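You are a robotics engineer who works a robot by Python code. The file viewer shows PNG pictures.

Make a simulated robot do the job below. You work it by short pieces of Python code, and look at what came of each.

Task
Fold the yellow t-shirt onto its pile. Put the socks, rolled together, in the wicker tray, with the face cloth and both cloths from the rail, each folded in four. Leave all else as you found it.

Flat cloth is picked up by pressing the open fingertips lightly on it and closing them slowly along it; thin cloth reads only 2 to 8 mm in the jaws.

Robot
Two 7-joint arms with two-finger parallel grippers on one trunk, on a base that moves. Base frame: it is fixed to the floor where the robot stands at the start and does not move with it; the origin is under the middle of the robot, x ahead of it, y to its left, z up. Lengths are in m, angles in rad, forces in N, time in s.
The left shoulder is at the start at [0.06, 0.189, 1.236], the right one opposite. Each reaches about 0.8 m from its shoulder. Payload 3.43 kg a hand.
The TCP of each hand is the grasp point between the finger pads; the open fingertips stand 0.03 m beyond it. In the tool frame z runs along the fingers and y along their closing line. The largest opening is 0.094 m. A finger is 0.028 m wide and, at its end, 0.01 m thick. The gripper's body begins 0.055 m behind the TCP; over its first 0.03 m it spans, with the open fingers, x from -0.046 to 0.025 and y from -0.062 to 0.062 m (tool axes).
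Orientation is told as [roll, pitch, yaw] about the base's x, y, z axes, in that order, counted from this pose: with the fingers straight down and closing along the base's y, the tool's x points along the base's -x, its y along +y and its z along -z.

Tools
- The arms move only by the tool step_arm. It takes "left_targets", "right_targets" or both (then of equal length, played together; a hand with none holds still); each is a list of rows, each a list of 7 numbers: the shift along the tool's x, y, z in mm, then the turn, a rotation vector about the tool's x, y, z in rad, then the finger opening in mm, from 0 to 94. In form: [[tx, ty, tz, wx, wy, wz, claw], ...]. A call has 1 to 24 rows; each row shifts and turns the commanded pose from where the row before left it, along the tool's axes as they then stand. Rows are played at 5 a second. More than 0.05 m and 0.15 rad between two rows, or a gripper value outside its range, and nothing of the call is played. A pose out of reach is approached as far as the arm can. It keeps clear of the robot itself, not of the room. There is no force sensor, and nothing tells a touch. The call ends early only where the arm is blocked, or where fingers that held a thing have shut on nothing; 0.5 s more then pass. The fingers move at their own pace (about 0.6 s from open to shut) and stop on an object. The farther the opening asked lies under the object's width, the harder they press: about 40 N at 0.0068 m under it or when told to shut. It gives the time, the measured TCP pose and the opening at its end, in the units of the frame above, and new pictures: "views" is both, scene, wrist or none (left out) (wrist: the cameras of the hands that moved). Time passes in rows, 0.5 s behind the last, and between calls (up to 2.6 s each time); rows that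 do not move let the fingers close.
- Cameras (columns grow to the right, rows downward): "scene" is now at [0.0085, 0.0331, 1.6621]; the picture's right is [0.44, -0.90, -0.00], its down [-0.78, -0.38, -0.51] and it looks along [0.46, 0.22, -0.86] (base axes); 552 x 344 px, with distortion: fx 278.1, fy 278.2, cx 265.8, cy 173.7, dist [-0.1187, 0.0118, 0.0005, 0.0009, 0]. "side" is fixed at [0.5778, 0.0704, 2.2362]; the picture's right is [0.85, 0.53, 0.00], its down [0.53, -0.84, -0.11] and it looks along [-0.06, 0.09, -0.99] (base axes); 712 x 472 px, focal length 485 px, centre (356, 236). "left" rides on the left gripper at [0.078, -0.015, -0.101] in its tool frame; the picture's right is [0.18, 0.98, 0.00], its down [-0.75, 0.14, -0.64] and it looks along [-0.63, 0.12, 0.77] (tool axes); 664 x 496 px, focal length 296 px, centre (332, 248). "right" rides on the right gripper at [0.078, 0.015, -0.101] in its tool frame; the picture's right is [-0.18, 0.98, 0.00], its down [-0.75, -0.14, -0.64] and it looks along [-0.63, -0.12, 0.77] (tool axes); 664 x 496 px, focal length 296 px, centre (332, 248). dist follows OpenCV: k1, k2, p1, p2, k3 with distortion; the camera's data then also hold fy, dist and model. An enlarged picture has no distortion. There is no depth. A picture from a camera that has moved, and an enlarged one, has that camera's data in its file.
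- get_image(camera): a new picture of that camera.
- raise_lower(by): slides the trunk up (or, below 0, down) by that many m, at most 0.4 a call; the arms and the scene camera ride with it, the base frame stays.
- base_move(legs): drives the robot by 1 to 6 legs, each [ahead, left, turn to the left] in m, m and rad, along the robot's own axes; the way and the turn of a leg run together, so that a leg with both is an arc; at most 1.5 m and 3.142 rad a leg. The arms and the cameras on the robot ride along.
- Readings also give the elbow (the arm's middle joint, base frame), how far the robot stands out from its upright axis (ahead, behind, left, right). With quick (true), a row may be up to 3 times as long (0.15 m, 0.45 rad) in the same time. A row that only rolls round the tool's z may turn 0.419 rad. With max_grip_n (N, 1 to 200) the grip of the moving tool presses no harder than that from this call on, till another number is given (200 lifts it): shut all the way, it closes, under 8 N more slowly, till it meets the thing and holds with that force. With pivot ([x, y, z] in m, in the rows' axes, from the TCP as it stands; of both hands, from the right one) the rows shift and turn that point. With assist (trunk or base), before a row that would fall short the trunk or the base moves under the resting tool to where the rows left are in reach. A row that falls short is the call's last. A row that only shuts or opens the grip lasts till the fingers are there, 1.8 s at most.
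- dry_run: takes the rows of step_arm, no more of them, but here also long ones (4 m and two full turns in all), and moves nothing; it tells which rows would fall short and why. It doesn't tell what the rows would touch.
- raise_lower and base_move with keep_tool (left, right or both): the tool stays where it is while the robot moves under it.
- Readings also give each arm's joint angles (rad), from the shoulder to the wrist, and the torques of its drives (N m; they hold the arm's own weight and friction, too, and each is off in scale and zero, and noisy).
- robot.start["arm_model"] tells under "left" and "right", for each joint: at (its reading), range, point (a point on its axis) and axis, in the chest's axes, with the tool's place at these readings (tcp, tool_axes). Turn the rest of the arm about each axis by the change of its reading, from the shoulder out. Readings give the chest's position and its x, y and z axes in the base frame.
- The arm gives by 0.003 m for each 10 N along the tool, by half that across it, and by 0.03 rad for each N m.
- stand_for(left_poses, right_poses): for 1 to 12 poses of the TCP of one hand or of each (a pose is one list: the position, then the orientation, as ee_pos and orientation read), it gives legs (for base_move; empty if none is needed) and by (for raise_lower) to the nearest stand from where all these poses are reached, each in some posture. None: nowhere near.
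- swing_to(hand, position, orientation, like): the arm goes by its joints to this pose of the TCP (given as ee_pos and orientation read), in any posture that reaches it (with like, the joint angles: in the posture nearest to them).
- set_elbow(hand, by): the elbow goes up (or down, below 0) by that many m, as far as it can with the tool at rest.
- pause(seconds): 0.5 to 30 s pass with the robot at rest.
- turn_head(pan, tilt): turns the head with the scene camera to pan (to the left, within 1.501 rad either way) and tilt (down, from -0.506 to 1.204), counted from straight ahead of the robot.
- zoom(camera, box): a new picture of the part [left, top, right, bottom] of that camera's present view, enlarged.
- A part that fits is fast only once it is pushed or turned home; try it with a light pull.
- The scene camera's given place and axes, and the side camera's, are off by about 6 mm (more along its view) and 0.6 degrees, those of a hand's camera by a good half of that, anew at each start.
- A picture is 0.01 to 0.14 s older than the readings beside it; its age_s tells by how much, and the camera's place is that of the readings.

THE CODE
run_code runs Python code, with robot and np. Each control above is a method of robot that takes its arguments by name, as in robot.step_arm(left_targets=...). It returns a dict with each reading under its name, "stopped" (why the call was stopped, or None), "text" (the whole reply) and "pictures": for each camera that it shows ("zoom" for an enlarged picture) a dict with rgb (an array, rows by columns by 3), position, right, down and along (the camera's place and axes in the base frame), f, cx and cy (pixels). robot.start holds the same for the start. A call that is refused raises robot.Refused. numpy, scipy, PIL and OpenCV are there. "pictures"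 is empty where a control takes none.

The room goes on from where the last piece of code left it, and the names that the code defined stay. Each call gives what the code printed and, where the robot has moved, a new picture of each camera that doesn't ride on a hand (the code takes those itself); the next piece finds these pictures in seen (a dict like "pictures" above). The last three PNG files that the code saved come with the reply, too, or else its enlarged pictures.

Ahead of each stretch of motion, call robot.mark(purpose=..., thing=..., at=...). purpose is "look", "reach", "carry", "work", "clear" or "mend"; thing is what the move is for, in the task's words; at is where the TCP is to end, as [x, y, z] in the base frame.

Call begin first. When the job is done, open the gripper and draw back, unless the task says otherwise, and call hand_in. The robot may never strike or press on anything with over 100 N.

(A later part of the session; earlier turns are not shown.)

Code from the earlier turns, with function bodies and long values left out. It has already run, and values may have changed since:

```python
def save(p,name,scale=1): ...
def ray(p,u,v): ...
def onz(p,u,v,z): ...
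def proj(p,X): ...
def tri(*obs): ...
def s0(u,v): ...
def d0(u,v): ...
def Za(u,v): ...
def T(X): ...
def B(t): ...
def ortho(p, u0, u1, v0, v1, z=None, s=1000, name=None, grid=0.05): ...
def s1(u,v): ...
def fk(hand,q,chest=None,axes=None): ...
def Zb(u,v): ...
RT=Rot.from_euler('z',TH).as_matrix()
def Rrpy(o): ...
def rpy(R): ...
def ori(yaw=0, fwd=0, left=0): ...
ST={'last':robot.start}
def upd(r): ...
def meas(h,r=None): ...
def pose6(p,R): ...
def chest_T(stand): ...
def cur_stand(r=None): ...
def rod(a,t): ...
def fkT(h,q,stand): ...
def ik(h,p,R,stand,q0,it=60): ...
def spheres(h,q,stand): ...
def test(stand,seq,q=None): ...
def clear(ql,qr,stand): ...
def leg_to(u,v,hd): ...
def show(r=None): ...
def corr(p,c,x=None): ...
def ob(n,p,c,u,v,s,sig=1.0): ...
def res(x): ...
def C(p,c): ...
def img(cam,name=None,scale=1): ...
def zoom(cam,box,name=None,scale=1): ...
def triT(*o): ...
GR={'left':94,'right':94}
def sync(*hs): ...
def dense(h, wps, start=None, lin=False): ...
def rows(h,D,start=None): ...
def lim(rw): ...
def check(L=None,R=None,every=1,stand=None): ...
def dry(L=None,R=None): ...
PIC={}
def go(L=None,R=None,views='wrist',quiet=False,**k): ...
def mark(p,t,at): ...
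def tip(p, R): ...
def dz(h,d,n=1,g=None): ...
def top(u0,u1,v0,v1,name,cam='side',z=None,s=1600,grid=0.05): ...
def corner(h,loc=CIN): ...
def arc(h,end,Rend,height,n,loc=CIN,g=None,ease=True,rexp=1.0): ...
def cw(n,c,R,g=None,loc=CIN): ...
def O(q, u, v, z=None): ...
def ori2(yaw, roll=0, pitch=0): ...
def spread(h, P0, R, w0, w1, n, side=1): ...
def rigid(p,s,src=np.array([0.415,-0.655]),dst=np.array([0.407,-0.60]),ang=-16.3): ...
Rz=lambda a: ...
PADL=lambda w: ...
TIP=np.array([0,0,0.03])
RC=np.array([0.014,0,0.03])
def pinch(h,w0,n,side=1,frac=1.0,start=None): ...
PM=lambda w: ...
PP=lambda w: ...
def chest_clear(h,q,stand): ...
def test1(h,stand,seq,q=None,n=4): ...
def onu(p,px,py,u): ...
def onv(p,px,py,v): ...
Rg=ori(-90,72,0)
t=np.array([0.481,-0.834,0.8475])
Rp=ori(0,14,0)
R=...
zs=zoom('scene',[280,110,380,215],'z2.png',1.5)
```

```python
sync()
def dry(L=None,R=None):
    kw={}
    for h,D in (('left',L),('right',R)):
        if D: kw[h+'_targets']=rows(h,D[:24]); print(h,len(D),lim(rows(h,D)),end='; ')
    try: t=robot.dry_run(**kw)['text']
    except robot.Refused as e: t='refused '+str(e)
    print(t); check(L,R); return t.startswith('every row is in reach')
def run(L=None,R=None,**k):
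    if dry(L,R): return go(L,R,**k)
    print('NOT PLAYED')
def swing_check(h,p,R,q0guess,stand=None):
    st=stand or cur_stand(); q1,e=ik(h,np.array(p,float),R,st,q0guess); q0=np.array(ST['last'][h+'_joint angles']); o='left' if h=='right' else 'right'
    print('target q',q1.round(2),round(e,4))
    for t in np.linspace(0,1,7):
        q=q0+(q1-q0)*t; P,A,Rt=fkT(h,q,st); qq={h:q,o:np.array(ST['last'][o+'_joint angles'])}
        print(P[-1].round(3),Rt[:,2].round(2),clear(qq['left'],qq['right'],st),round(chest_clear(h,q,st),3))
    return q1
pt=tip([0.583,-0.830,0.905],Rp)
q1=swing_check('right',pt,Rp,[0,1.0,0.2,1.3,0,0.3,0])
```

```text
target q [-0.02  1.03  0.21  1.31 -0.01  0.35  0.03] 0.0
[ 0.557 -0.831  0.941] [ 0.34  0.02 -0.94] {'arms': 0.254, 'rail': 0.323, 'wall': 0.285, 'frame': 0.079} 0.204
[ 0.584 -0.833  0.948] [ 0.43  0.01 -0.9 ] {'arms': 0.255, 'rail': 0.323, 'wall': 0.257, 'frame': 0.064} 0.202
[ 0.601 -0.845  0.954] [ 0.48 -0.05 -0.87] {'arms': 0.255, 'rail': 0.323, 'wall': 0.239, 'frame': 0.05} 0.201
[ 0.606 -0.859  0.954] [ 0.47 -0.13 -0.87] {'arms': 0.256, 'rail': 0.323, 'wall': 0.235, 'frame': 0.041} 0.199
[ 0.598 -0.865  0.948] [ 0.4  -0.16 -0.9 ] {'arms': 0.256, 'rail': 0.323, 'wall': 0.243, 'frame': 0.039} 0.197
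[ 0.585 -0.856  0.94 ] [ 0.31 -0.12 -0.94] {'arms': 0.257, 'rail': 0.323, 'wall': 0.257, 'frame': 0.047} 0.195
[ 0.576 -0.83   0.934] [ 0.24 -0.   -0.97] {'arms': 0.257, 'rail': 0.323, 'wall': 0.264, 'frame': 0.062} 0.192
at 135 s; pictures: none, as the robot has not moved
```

```python
def swing(h,p,R,like):
    r=upd(robot.swing_to(hand=h,position=[float(a) for a in B(p)],orientation=[float(a) for a in rpy(RT@R)],like=[float(a) for a in like])); sync(h); show(); return r
mark('mend','yellow t-shirt',pt)
swing('right',pt,Rp,q1); GR['right']=52
p=img('right','r.png',1.4); ortho(p,0.43,0.69,-0.96,-0.70,z=0.862,s=2500,name='o1.png',grid=0.02); top(0.43,0.69,-0.96,-0.70,'o2.png',cam='scene',z=0.862,s=2500,grid=0.02);
```

```text
t 138.3 stopped None stand [-0.009  -0.6475 -0.0016  1.2365]
left [ 0.3542 -0.4226  0.9704] z [-0.002 -0.002 -1.   ] y [ 0.02   1.    -0.002] grip 0.0428 q [0.124, 0.412, 0.616, 1.915, 0.009, 0.201, -0.148] tau [-0.08, -11.37, -7.04, -1.77, 0.02, -0.01, 0.0]
right [ 0.5751 -0.8299  0.9338] z [ 0.244 -0.003 -0.97 ] y [-0.001  1.    -0.003] grip 0.0514 q [-0.019, 1.234, -0.23, 1.581, -0.019, 0.309, 0.031] tau [-0.4, -16.23, -8.48, -3.29, -0.03, -0.26, 0.03]
at 138 s; pictures: scene, side, r.png, o1.png, o2.png
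```

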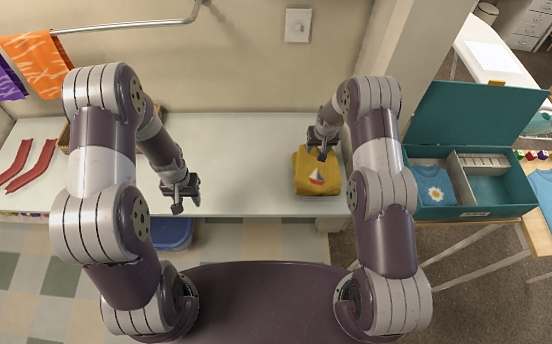

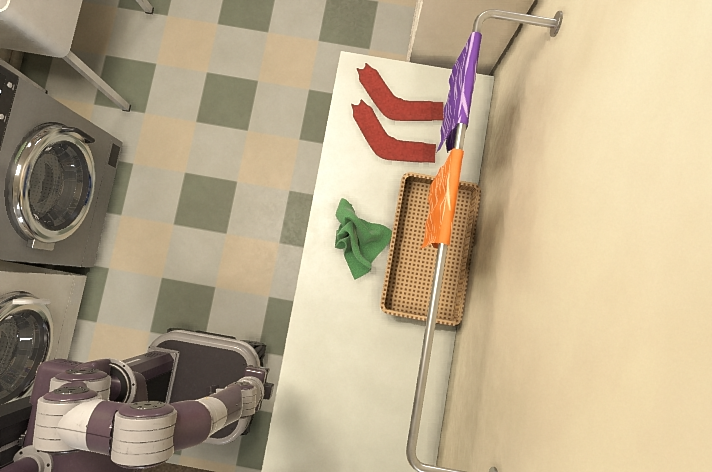

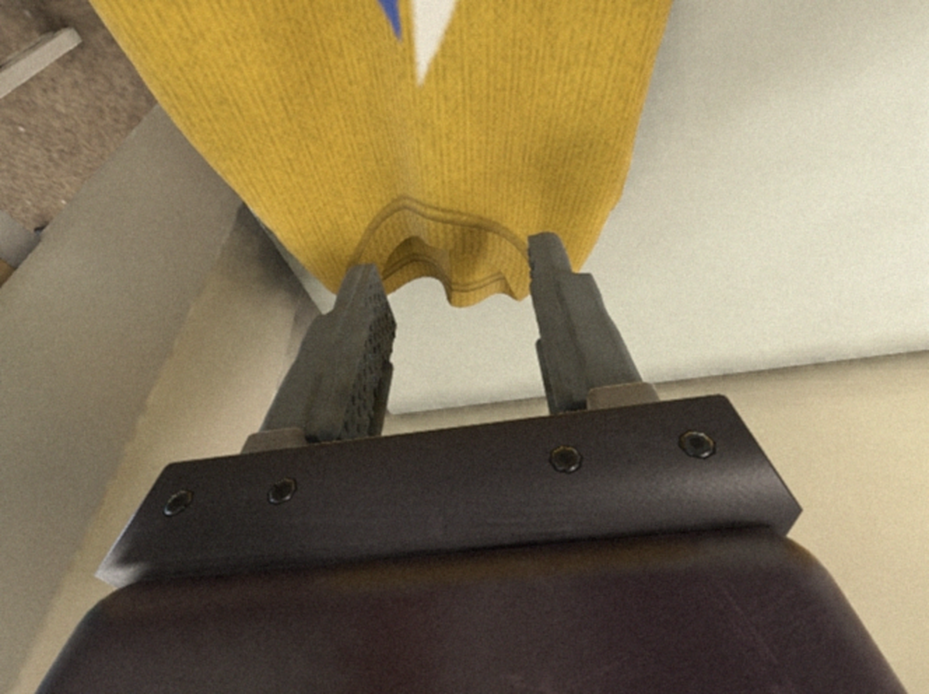

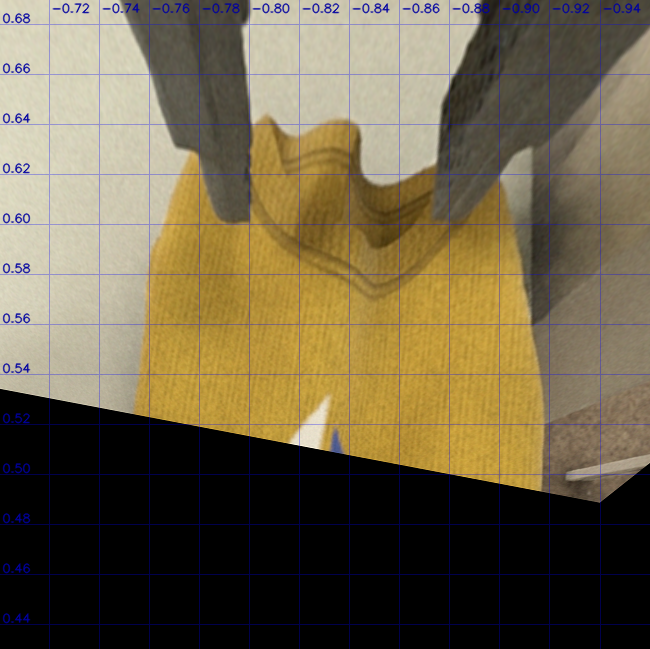

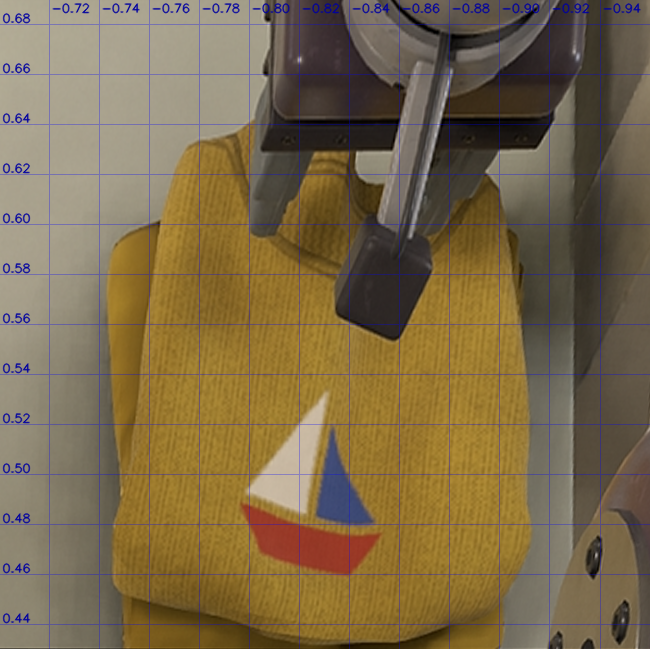

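```python
mark('work','yellow t-shirt',[0.585,-0.825,0.872])
R=dense('right',[cw(3,[0.585,-0.832,0.862],Rp,56,RC),cw(3,[0.585,-0.830,0.843],Rp,62,RC),cw(1,[0.585,-0.829,0.840],Rp,66,RC),cw(4,[0.585,-0.824,0.840],Rp,88,RC)])
r=run(None,R)
zs=zoom('scene',[280,110,380,215],'z2.png',1.5); save(PIC['right'],'r.png',1.4)
```

```text
right 11 (17.5, 0.001); every row is in reach
model: err 0.0001 {'arms': (0.258, 0), 'rail': (0.323, 0), 'wall': (0.249, 2), 'frame': (0.053, 2)} [ 0.12  0.41  0.62  1.92  0.01  0.2  -0.15] [-0.03  1.44 -0.23  1.36 -0.02  0.32  0.05]
right at [ 0.5929 -0.8251  0.8781] err mm [ 1.6 -1.1  5.6] rot [ 0.003 -0.004  0.   ] grip 0.0869 q [-0.026, 1.422, -0.22, 1.363, -0.007, 0.33, 0.03] tau [-2.06, -10.62, -4.07, -0.73, 0.14, 0.06, 0.09]
t 140.8 chest z 1.2366
at 141 s; pictures: scene, side, z2.png, r.png
```

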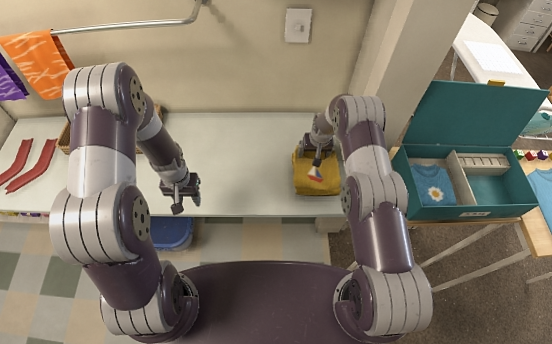

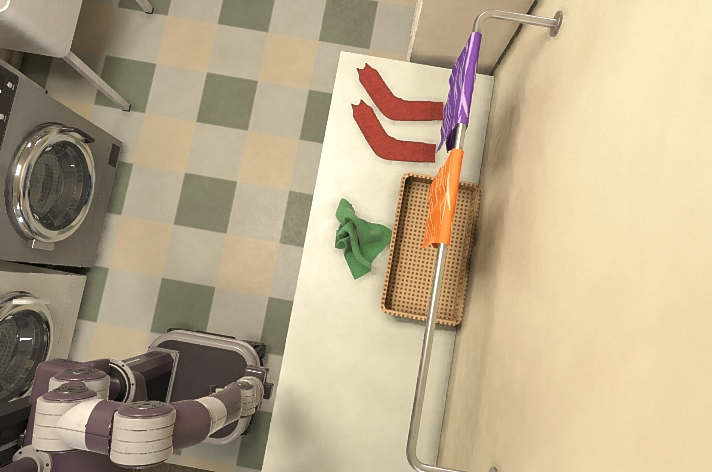

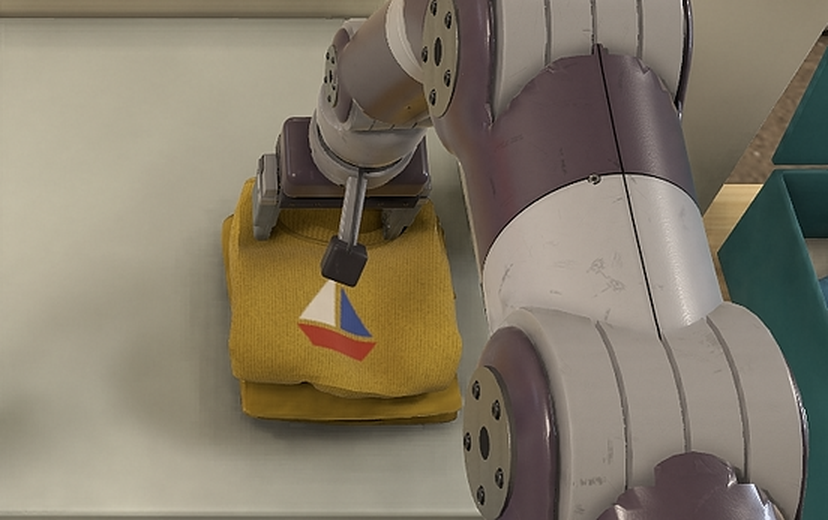

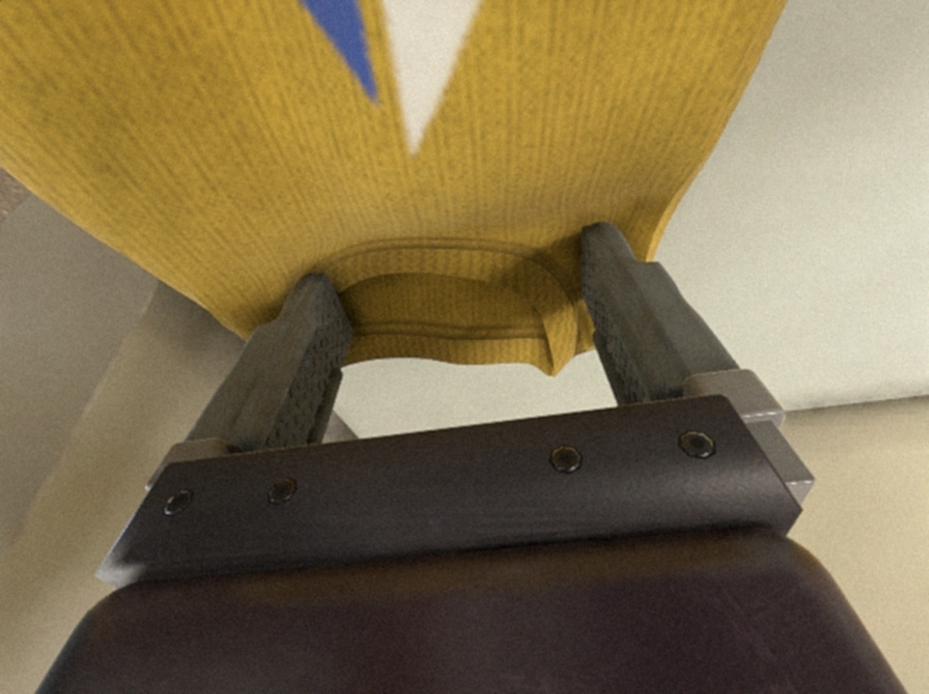

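```python
R=dense('right',[cw(3,[0.578,-0.825,0.885],Rp,90,RC),cw(4,[0.49,-0.830,0.905],ori(0,10,0),92,RC)])
r=run(None,R)
zs=zoom('scene',[280,110,380,215],'z2.png',1.5); save(PIC['right'],'r.png',1.4)
```

```text
right 7 (30.9, 0.017); every row is in reach
model: err 0.0002 {'arms': (0.246, 6), 'rail': (0.324, 0), 'wall': (0.25, 0), 'frame': (0.06, 0)} [ 0.12  0.41  0.62  1.91  0.01  0.2  -0.15] [-0.02  1.08 -0.15  1.85 -0.02  0.19  0.04]
right at [ 0.4991 -0.8299  0.938 ] err mm [0.5 0.1 1. ] rot [ 0.002  0.004 -0.002] grip 0.0899 q [-0.019, 1.049, -0.113, 1.845, -0.007, 0.188, 0.024] tau [-0.37, -13.98, -7.66, -2.66, 0.02, -0.11, 0.0]
t 142.8 chest z 1.2365
at 143 s; pictures: scene, side, z2.png, r.png
```

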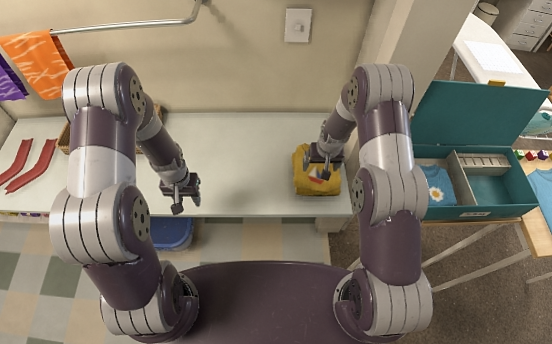

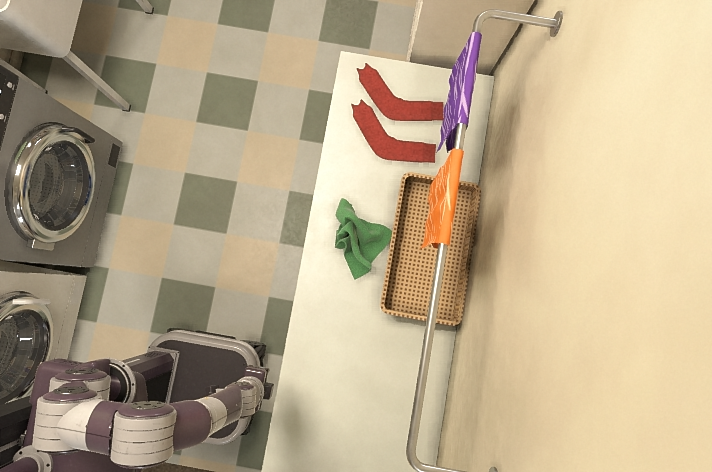

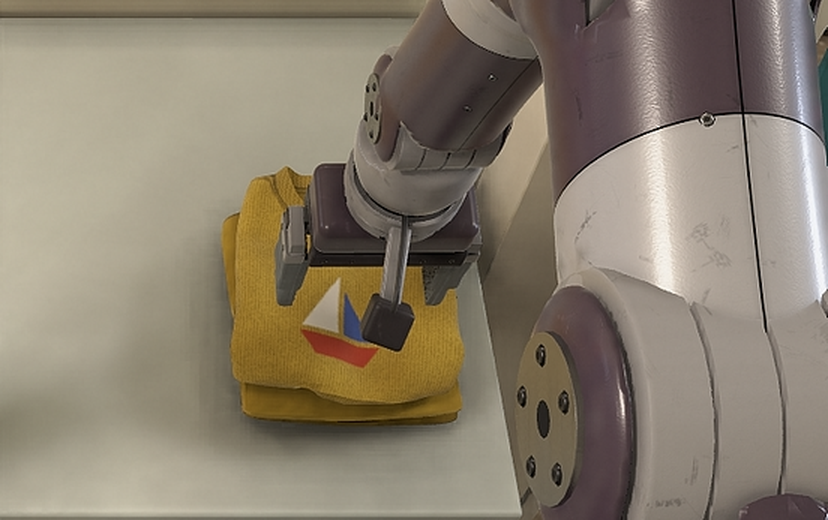

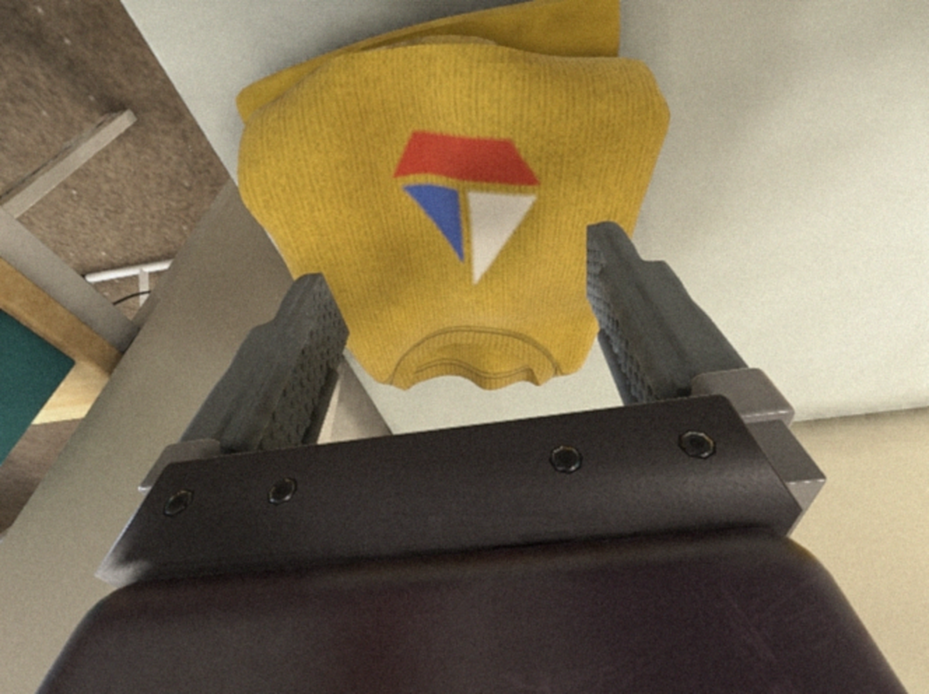

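```python
P=PIC['right']
for n,a,b in [('sail tip',(474,284),(339,277)),('hull L top',(539,184),(301,332)),('hull L bottom',(511,140),(315,352)),('hull R bottom',(414,131),(364,368)),('collar L tip',(541,385),(287,166)),('pile FL',(619,3),(243,410))]:
    print(n,triT((P,a[0]/1.4,a[1]/1.4),(zs,b[0]/1.5,b[1]/1.5)))
```

```text
sail tip (array([ 0.535 , -0.8262,  0.8721]), [0.0015, 0.0015])
hull L top (array([ 0.4914, -0.7942,  0.8688]), [0.0018, 0.0018])
hull L bottom (array([ 0.4753, -0.8031,  0.8655]), [0.0005, 0.0005])
hull R bottom (array([ 0.4725, -0.8405,  0.8471]), [0.0002, 0.0002])
collar L tip (array([ 0.6457, -0.7981,  0.8596]), [0.0003, 0.0003])
pile FL (array([ 0.4512, -0.7551,  0.8241]), [0.0002, 0.0002])
at 143 s; pictures: none, as the robot has not moved
```

```python
mark('clear','yellow t-shirt',[0.55,-0.68,0.90])
R=dense('right',[(6,[0.525,-0.75,0.935],ori(-42,10,-8),60),(6,[0.55,-0.675,0.895],ori(-85,10,-28),60)])
r=run(None,R)
zs=zoom('scene',[280,110,380,215],'z2.png',1.5); save(PIC['right'],'r.png',1.6)
```

```text
right 12 (16.1, 0.133); every row is in reach
model: err 0.0041 {'arms': (0.118, 11), 'rail': (0.265, 11), 'wall': (0.257, 11), 'frame': (0.123, 0)} [ 0.12  0.41  0.62  1.91  0.01  0.2  -0.15] [-0.5   1.53 -0.21  1.09 -0.65  0.93  2.43]
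right at [ 0.5508 -0.6741  0.8964] err mm [0.8 0.9 1.4] rot [ 0.004  0.001 -0.003] grip 0.0599 q [-0.506, 1.504, -0.157, 1.035, -0.639, 0.953, 2.417] tau [-0.26, -17.65, -9.07, -3.54, -0.48, 0.24, 0.01]
t 146.0 chest z 1.2365
at 146 s; pictures: scene, side, z2.png, r.png
```

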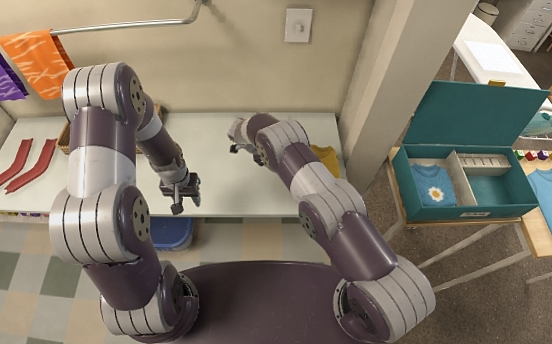

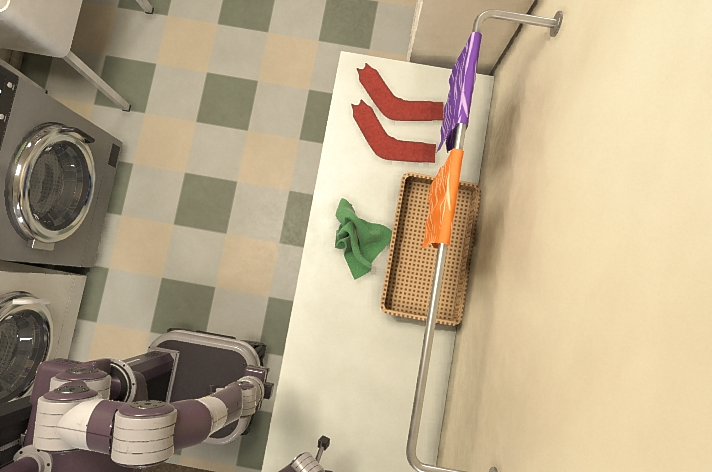

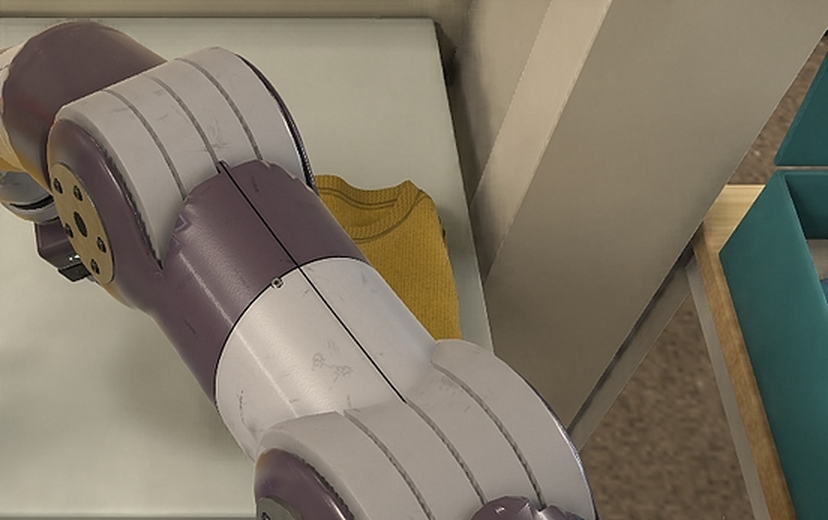

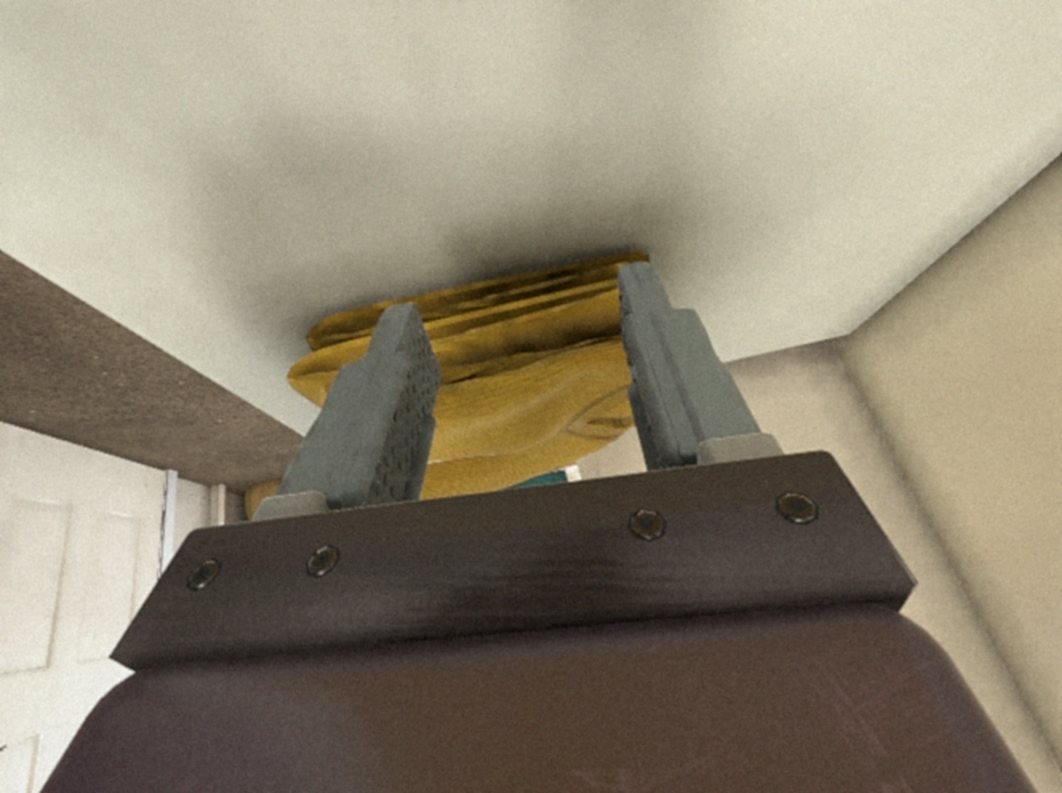

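```python
zr=zoom('right',[170,140,420,320],'z1.png',2)
```

```text
at 146 s; pictures: z1.png
```

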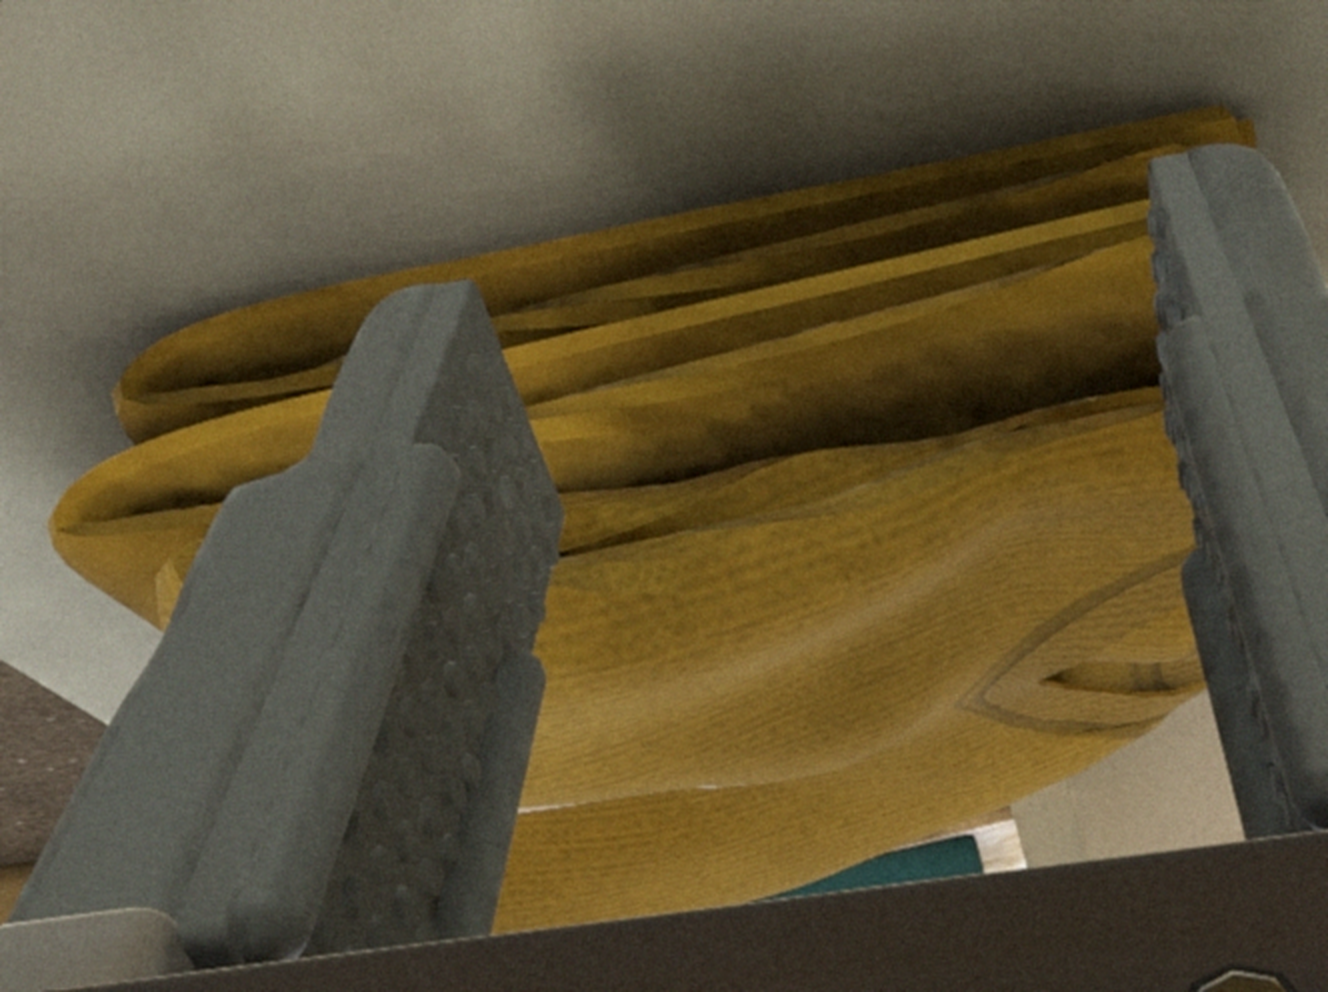

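```python
mark('work','yellow t-shirt',[0.525,-0.806,0.872])
Rq=ori(-88,2,-3)
R=dense('right',[cw(4,[0.535,-0.765,0.895],ori(-87,6,-14),46,TIP),cw(2,[0.527,-0.804,0.888],Rq,42,TIP),cw(3,[0.526,-0.807,0.850],Rq,42,TIP),cw(2,[0.526,-0.805,0.841],Rq,42,TIP),(2,None,None,None)])
r=run(None,R)
save(PIC['right'],'r.png',1.3)
mark('clear','yellow t-shirt',[0.40,-0.72,0.97])
R=dense('right',[cw(3,[0.524,-0.803,0.895],Rq,42,TIP),(9,[0.40,-0.74,0.975],ori(-20,5,0),44)])
r=run(None,R)
zs=zoom('scene',[280,110,380,215],'z2.png',1.5); save(PIC['right'],'r2.png',1.4)
```

```text
right 13 (27.5, 0.103); every row is in reach
model: err 0.0002 {'arms': (0.143, 0), 'rail': (0.263, 0), 'wall': (0.259, 0), 'frame': (0.118, 7)} [ 0.12  0.41  0.62  1.91  0.01  0.2  -0.15] [-0.09  1.3  -0.07  1.42 -0.13  0.46  1.74]
right at [ 0.5264 -0.8047  0.8795] err mm [ 1.4 -1.2  8.6] rot [ 0.001  0.005 -0.001] grip 0.0419 q [-0.094, 1.271, -0.04, 1.407, -0.115, 0.483, 1.728] tau [-3.03, -7.0, -2.84, -0.74, 0.61, -0.63, 0.17]
t 148.9 chest z 1.2365
right 12 (25.2, 0.132); every row is in reach
model: err 0.0002 {'arms': (0.172, 11), 'rail': (0.324, 0), 'wall': (0.271, 0), 'frame': (0.12, 0)} [ 0.12  0.42  0.62  1.91  0.01  0.2  -0.15] [-0.28  0.76  0.08  2.06 -0.15  0.16  0.78]
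right at [ 0.4008 -0.7404  0.9762] err mm [ 0.8 -0.4  1.2] rot [ 0.004  0.001 -0.   ] grip 0.0449 q [-0.283, 0.723, 0.124, 2.047, -0.124, 0.164, 0.749] tau [0.16, -11.67, -6.7, -1.92, -0.03, -0.03, 0.03]
t 151.9 chest z 1.2366
at 152 s; pictures: scene, side, r.png, z2.png, r2.png
```

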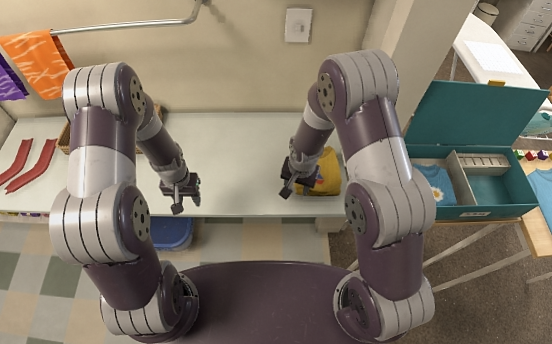

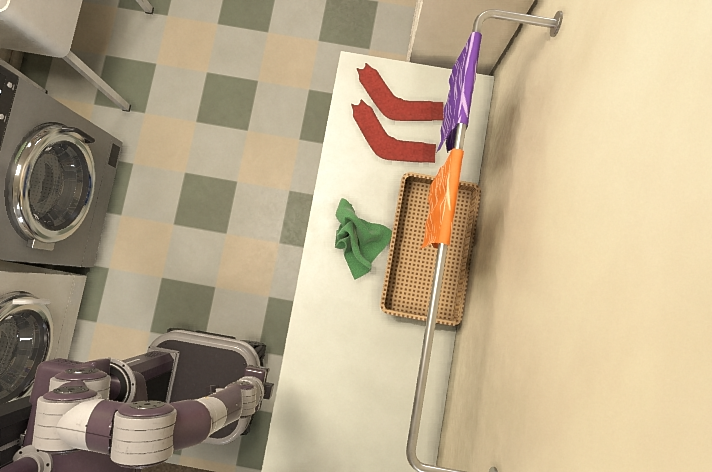

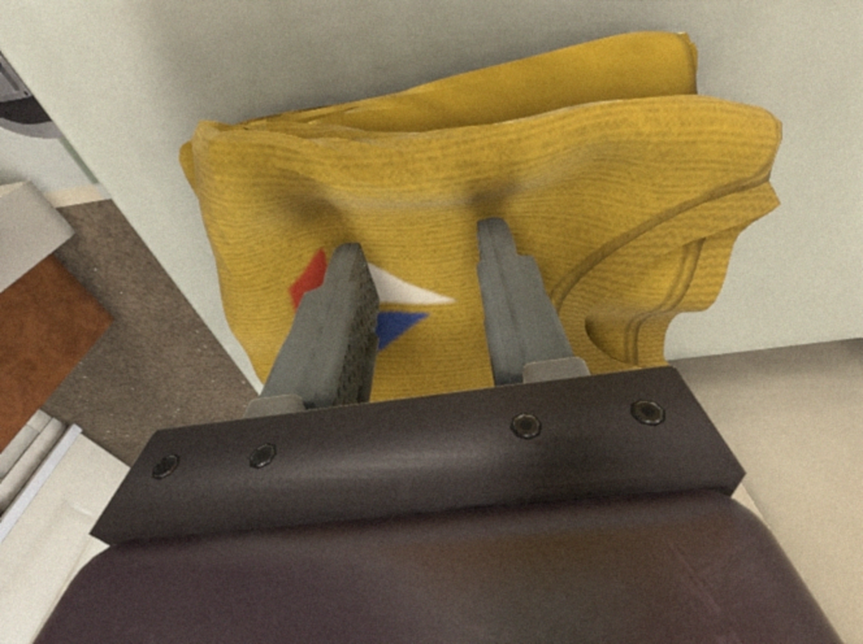

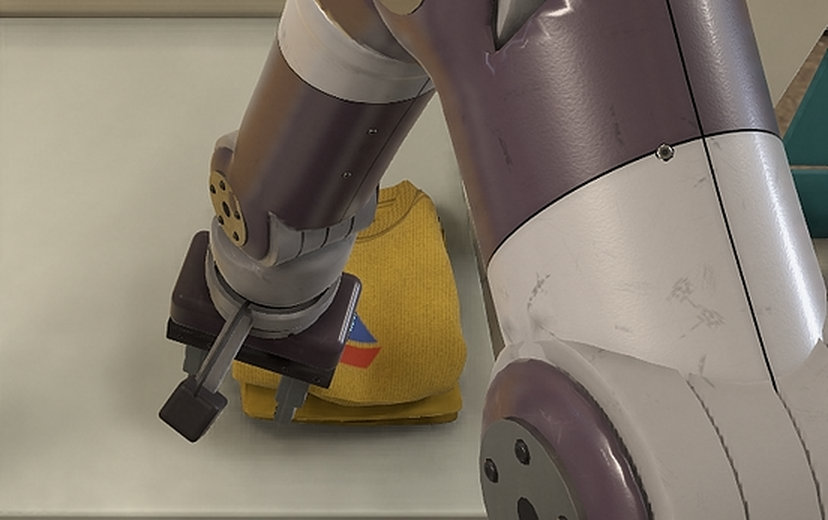

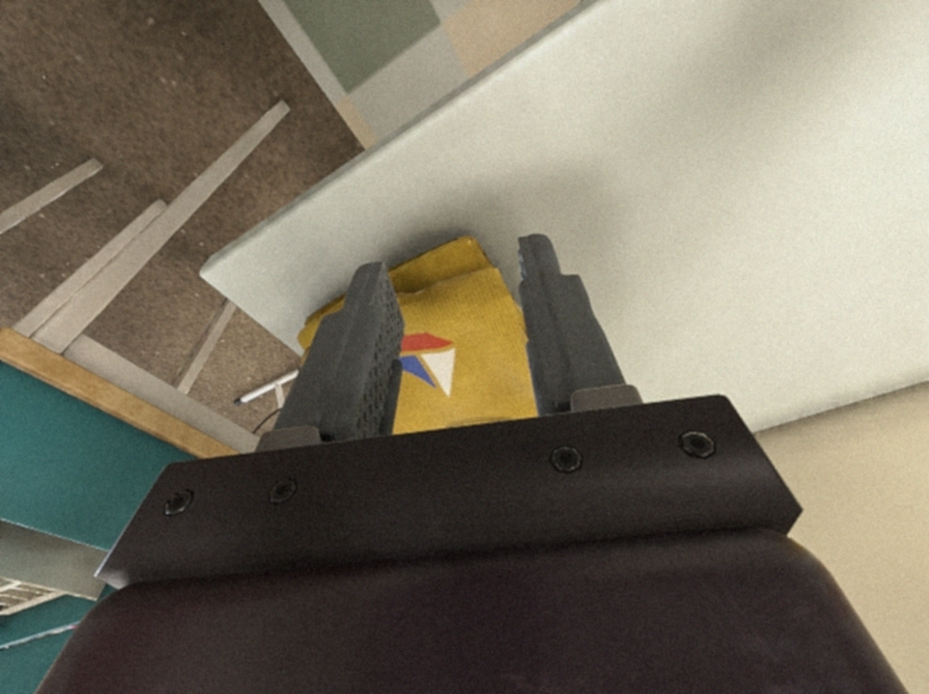

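```python
zr=zoom('right',[200,150,420,320],'z1.png',1.5); P=PIC['right']
print('sail tip',onu(P,448/1.4,395/1.4,0.535),'hull L',onu(P,455/1.4,342/1.4,0.4914))
print('pile FL',T(onz(P,470/1.4,237/1.4,0.824)))
```

```text
sail tip [ 0.535  -0.8257  0.8685] hull L [ 0.4914 -0.7928  0.8676]
pile FL [ 0.4513 -0.7553  0.824 ]
at 152 s; pictures: z1.png
```

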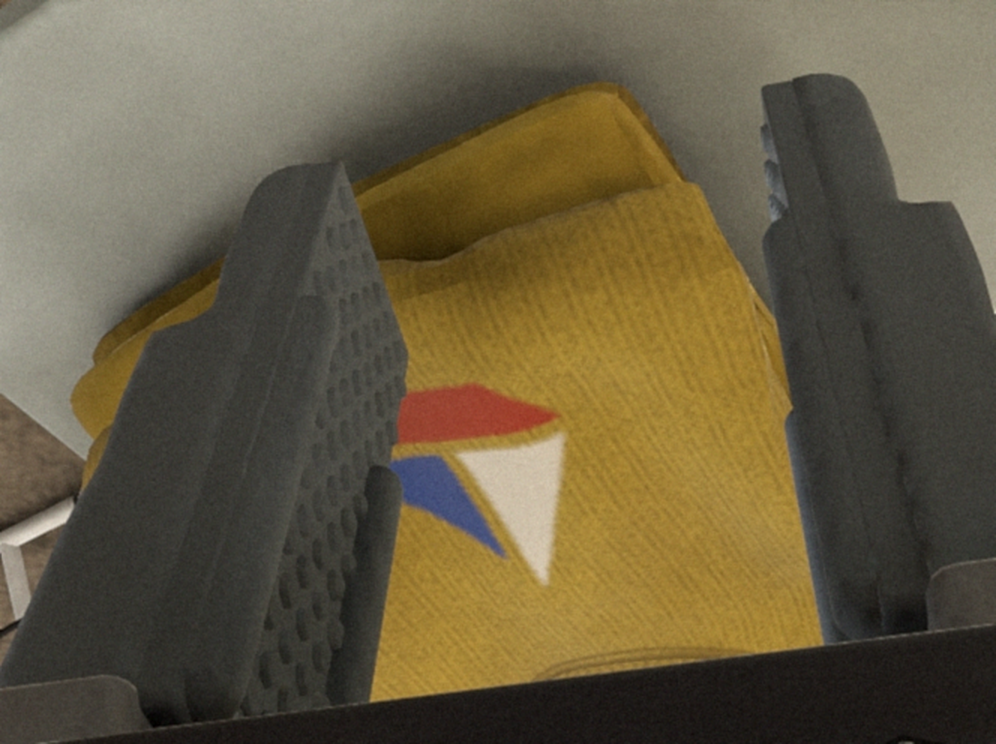

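```python
Dn=img('side')
print('legs',T(onz(Dn,130,108,0)),T(onz(Dn,152,11,0)),'top corner',T(onz(Dn,68,55,0.75)),'washer',T(onz(Dn,122,145,0)),T(onz(Dn,88,270,0)))
q=top(0.40,0.88,0.15,0.60,'o1.png',s=2000); q2=top(0.40,0.90,-0.25,0.27,'o2.png',z=0.85,s=1800)
```

```text
legs [-0.654   0.5147  0.    ] [-0.6549  1.0127  0.    ] top corner [-0.4809  0.4294  0.75  ] washer [-0.6519  0.331   0.    ] [-0.6765 -0.2724  0.    ]
at 152 s; pictures: o1.png, o2.png
```

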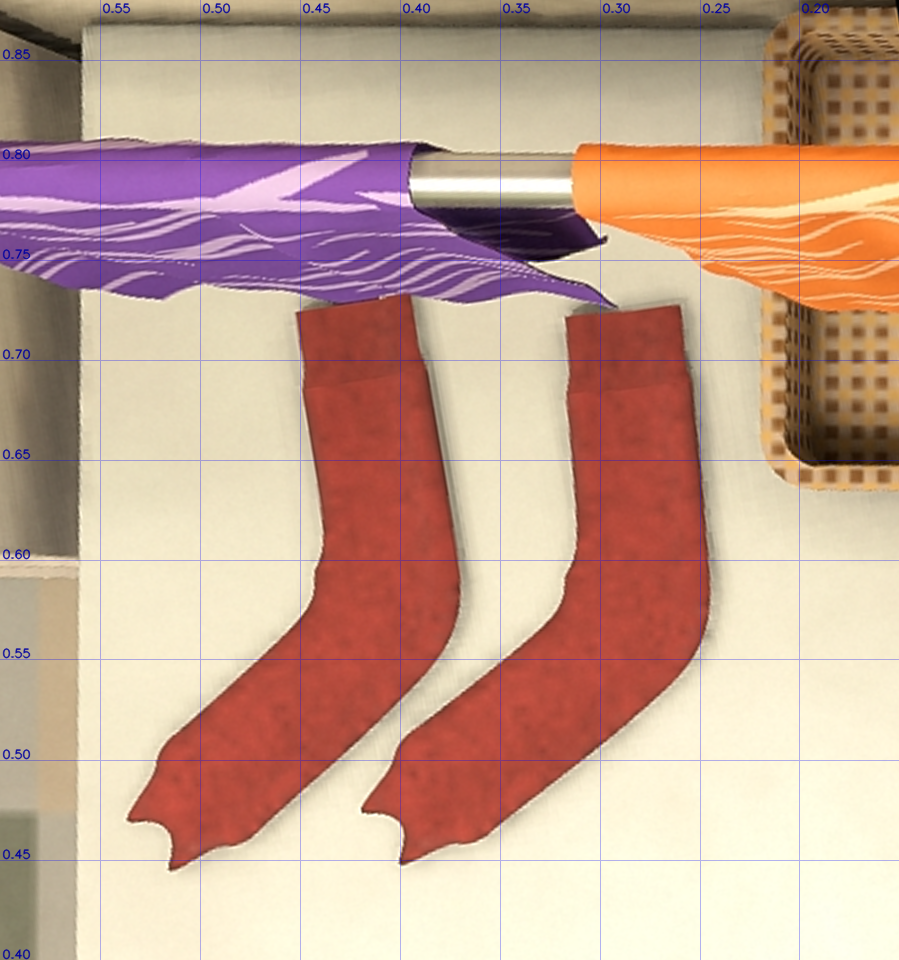

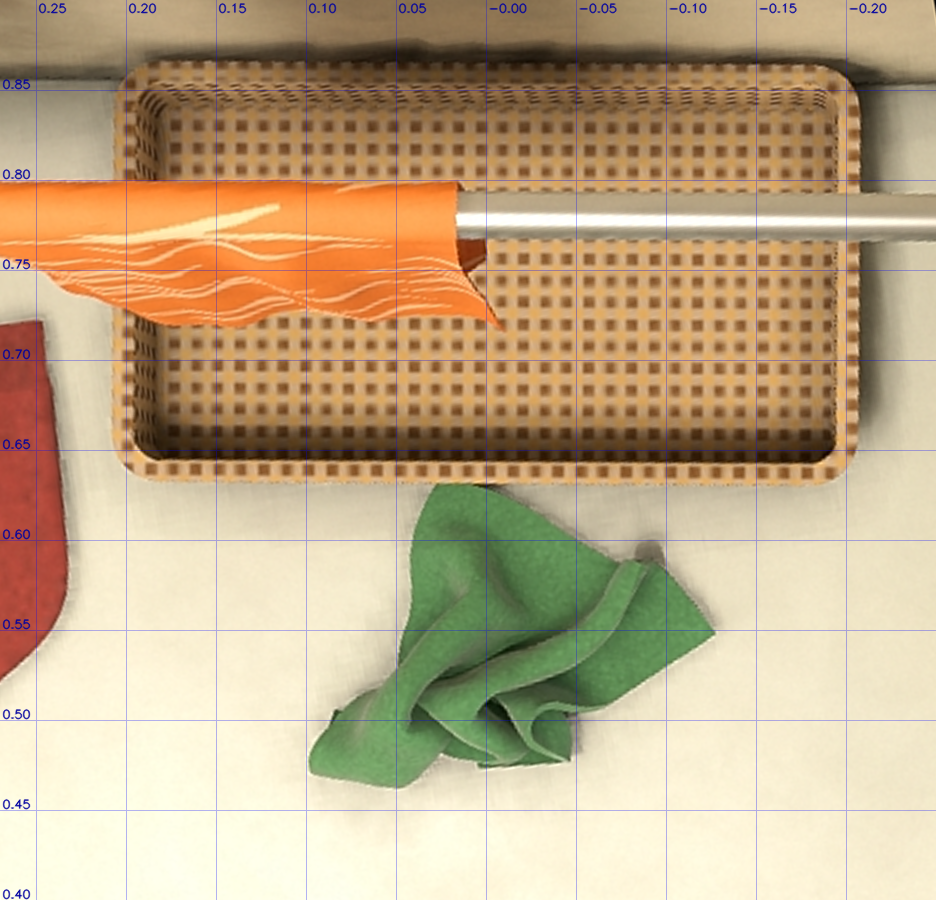

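```python
import inspect
sync()
show()
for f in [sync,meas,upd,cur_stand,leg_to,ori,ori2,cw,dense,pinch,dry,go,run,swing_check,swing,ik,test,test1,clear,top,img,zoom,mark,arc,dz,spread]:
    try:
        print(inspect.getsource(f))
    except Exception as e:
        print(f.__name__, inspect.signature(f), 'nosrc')
```

```text
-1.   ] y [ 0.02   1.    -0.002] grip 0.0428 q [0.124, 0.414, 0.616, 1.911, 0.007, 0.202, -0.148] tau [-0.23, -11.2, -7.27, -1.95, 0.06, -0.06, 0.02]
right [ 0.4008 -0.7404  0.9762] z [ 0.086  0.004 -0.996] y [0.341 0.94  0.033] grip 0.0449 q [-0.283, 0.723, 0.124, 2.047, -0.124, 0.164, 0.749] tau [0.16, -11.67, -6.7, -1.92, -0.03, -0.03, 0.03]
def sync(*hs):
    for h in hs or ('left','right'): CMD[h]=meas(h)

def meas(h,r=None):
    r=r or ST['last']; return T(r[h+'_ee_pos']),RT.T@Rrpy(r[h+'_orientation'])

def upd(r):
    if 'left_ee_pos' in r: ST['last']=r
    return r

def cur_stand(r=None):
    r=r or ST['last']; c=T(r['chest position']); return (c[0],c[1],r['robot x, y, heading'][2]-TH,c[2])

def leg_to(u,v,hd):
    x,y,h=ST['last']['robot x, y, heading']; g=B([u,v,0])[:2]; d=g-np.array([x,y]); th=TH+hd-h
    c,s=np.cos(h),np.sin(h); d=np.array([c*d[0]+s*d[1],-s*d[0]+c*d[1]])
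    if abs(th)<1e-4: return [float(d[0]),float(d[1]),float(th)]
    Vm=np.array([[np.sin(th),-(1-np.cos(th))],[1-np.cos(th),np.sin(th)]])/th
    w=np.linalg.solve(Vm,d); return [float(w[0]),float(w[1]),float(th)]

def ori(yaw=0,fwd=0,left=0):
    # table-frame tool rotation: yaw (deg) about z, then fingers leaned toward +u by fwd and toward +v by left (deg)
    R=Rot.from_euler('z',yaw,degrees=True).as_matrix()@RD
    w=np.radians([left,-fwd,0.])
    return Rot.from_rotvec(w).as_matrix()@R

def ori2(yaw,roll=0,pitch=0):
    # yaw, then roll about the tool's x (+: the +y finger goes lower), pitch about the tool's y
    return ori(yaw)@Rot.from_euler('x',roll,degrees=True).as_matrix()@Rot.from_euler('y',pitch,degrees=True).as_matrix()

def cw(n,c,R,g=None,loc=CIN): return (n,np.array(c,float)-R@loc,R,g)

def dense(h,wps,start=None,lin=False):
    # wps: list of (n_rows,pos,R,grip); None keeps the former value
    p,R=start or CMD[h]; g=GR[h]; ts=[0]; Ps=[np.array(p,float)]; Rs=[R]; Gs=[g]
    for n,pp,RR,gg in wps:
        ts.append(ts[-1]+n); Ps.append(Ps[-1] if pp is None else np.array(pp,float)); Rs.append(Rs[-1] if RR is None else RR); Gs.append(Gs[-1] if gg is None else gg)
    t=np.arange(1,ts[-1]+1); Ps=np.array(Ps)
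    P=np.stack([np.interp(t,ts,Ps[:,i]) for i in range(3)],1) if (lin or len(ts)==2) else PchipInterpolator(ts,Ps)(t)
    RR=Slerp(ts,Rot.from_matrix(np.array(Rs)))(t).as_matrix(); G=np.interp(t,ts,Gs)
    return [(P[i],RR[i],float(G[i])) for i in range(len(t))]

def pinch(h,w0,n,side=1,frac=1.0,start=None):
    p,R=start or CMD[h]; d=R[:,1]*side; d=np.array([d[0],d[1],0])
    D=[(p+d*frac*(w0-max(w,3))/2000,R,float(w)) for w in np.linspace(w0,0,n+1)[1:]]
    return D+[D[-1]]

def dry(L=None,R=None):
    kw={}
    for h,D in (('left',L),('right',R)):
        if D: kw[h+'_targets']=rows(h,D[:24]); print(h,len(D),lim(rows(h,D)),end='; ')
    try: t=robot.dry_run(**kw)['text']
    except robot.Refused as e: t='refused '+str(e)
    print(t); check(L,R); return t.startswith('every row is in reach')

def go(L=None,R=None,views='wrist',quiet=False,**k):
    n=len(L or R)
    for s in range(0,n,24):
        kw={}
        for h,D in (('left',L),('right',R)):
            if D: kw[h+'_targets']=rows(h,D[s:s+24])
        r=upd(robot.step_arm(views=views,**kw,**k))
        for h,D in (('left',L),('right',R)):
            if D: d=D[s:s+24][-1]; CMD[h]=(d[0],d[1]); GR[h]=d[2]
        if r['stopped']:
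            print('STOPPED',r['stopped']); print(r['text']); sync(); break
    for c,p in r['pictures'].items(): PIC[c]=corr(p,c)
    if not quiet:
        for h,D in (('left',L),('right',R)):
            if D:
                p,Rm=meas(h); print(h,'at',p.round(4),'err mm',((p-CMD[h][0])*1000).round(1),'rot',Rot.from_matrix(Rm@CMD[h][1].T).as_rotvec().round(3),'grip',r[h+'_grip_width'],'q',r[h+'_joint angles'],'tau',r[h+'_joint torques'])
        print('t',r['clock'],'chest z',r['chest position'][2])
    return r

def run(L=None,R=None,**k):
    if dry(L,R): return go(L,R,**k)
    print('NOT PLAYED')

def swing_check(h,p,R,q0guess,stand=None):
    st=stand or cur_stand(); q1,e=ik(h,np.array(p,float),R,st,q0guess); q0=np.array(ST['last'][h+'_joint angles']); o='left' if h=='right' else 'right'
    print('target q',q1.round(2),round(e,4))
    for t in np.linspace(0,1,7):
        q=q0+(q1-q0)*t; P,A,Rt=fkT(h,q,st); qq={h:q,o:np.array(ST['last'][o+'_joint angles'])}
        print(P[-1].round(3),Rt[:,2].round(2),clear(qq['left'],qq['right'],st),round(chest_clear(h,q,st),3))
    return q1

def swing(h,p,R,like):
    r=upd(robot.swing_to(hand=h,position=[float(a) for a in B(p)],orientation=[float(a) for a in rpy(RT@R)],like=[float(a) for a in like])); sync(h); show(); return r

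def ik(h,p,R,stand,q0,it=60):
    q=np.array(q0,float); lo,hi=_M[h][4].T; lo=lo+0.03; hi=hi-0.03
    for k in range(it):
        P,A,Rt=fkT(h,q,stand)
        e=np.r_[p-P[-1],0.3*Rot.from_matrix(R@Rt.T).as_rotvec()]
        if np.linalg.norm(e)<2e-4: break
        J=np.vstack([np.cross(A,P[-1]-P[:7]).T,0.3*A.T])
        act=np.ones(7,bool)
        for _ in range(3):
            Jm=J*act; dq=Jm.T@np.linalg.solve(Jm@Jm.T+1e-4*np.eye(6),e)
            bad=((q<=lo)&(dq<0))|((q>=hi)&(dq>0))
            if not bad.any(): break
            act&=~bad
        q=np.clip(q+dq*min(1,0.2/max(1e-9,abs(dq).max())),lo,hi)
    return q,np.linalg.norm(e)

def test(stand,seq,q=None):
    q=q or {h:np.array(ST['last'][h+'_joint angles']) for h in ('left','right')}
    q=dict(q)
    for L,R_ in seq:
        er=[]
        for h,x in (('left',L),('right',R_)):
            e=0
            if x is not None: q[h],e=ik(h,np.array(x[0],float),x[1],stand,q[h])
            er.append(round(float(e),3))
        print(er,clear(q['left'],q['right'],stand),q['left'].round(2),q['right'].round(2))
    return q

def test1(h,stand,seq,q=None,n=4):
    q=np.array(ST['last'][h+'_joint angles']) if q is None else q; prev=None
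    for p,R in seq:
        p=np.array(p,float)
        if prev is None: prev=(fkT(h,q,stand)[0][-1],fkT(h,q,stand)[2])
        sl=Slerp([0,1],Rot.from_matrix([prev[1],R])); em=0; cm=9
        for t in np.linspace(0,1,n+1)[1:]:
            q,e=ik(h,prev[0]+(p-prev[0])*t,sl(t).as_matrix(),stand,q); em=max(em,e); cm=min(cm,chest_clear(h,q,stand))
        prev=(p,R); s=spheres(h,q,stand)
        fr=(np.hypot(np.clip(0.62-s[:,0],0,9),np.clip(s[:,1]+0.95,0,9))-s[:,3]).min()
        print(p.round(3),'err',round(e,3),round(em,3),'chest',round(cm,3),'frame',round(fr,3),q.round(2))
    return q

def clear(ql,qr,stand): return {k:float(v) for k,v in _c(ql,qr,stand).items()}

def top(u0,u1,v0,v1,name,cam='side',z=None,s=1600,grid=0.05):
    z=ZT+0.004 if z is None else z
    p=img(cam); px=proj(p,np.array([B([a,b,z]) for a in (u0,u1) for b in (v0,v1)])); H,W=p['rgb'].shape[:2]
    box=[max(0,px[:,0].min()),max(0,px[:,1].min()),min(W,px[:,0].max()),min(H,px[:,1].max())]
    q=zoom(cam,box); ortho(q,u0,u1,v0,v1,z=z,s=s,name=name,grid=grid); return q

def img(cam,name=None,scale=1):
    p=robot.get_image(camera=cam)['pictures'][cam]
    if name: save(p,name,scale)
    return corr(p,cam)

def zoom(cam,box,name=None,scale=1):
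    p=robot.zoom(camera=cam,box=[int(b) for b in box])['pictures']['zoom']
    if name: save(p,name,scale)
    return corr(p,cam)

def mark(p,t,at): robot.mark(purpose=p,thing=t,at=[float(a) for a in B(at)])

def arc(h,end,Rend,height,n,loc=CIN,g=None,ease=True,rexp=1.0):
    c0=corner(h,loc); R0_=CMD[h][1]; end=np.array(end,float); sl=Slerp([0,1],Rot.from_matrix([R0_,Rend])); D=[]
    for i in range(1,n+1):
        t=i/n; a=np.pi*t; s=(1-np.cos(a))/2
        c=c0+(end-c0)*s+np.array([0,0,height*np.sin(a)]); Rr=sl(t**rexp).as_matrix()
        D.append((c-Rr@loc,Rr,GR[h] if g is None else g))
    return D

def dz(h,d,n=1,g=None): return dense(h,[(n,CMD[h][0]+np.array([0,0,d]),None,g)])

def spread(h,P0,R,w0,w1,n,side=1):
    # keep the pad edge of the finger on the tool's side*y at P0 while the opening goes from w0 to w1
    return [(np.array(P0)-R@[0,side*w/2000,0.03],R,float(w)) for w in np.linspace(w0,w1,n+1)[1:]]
at 152 s; pictures: none, as the robot has not moved
```

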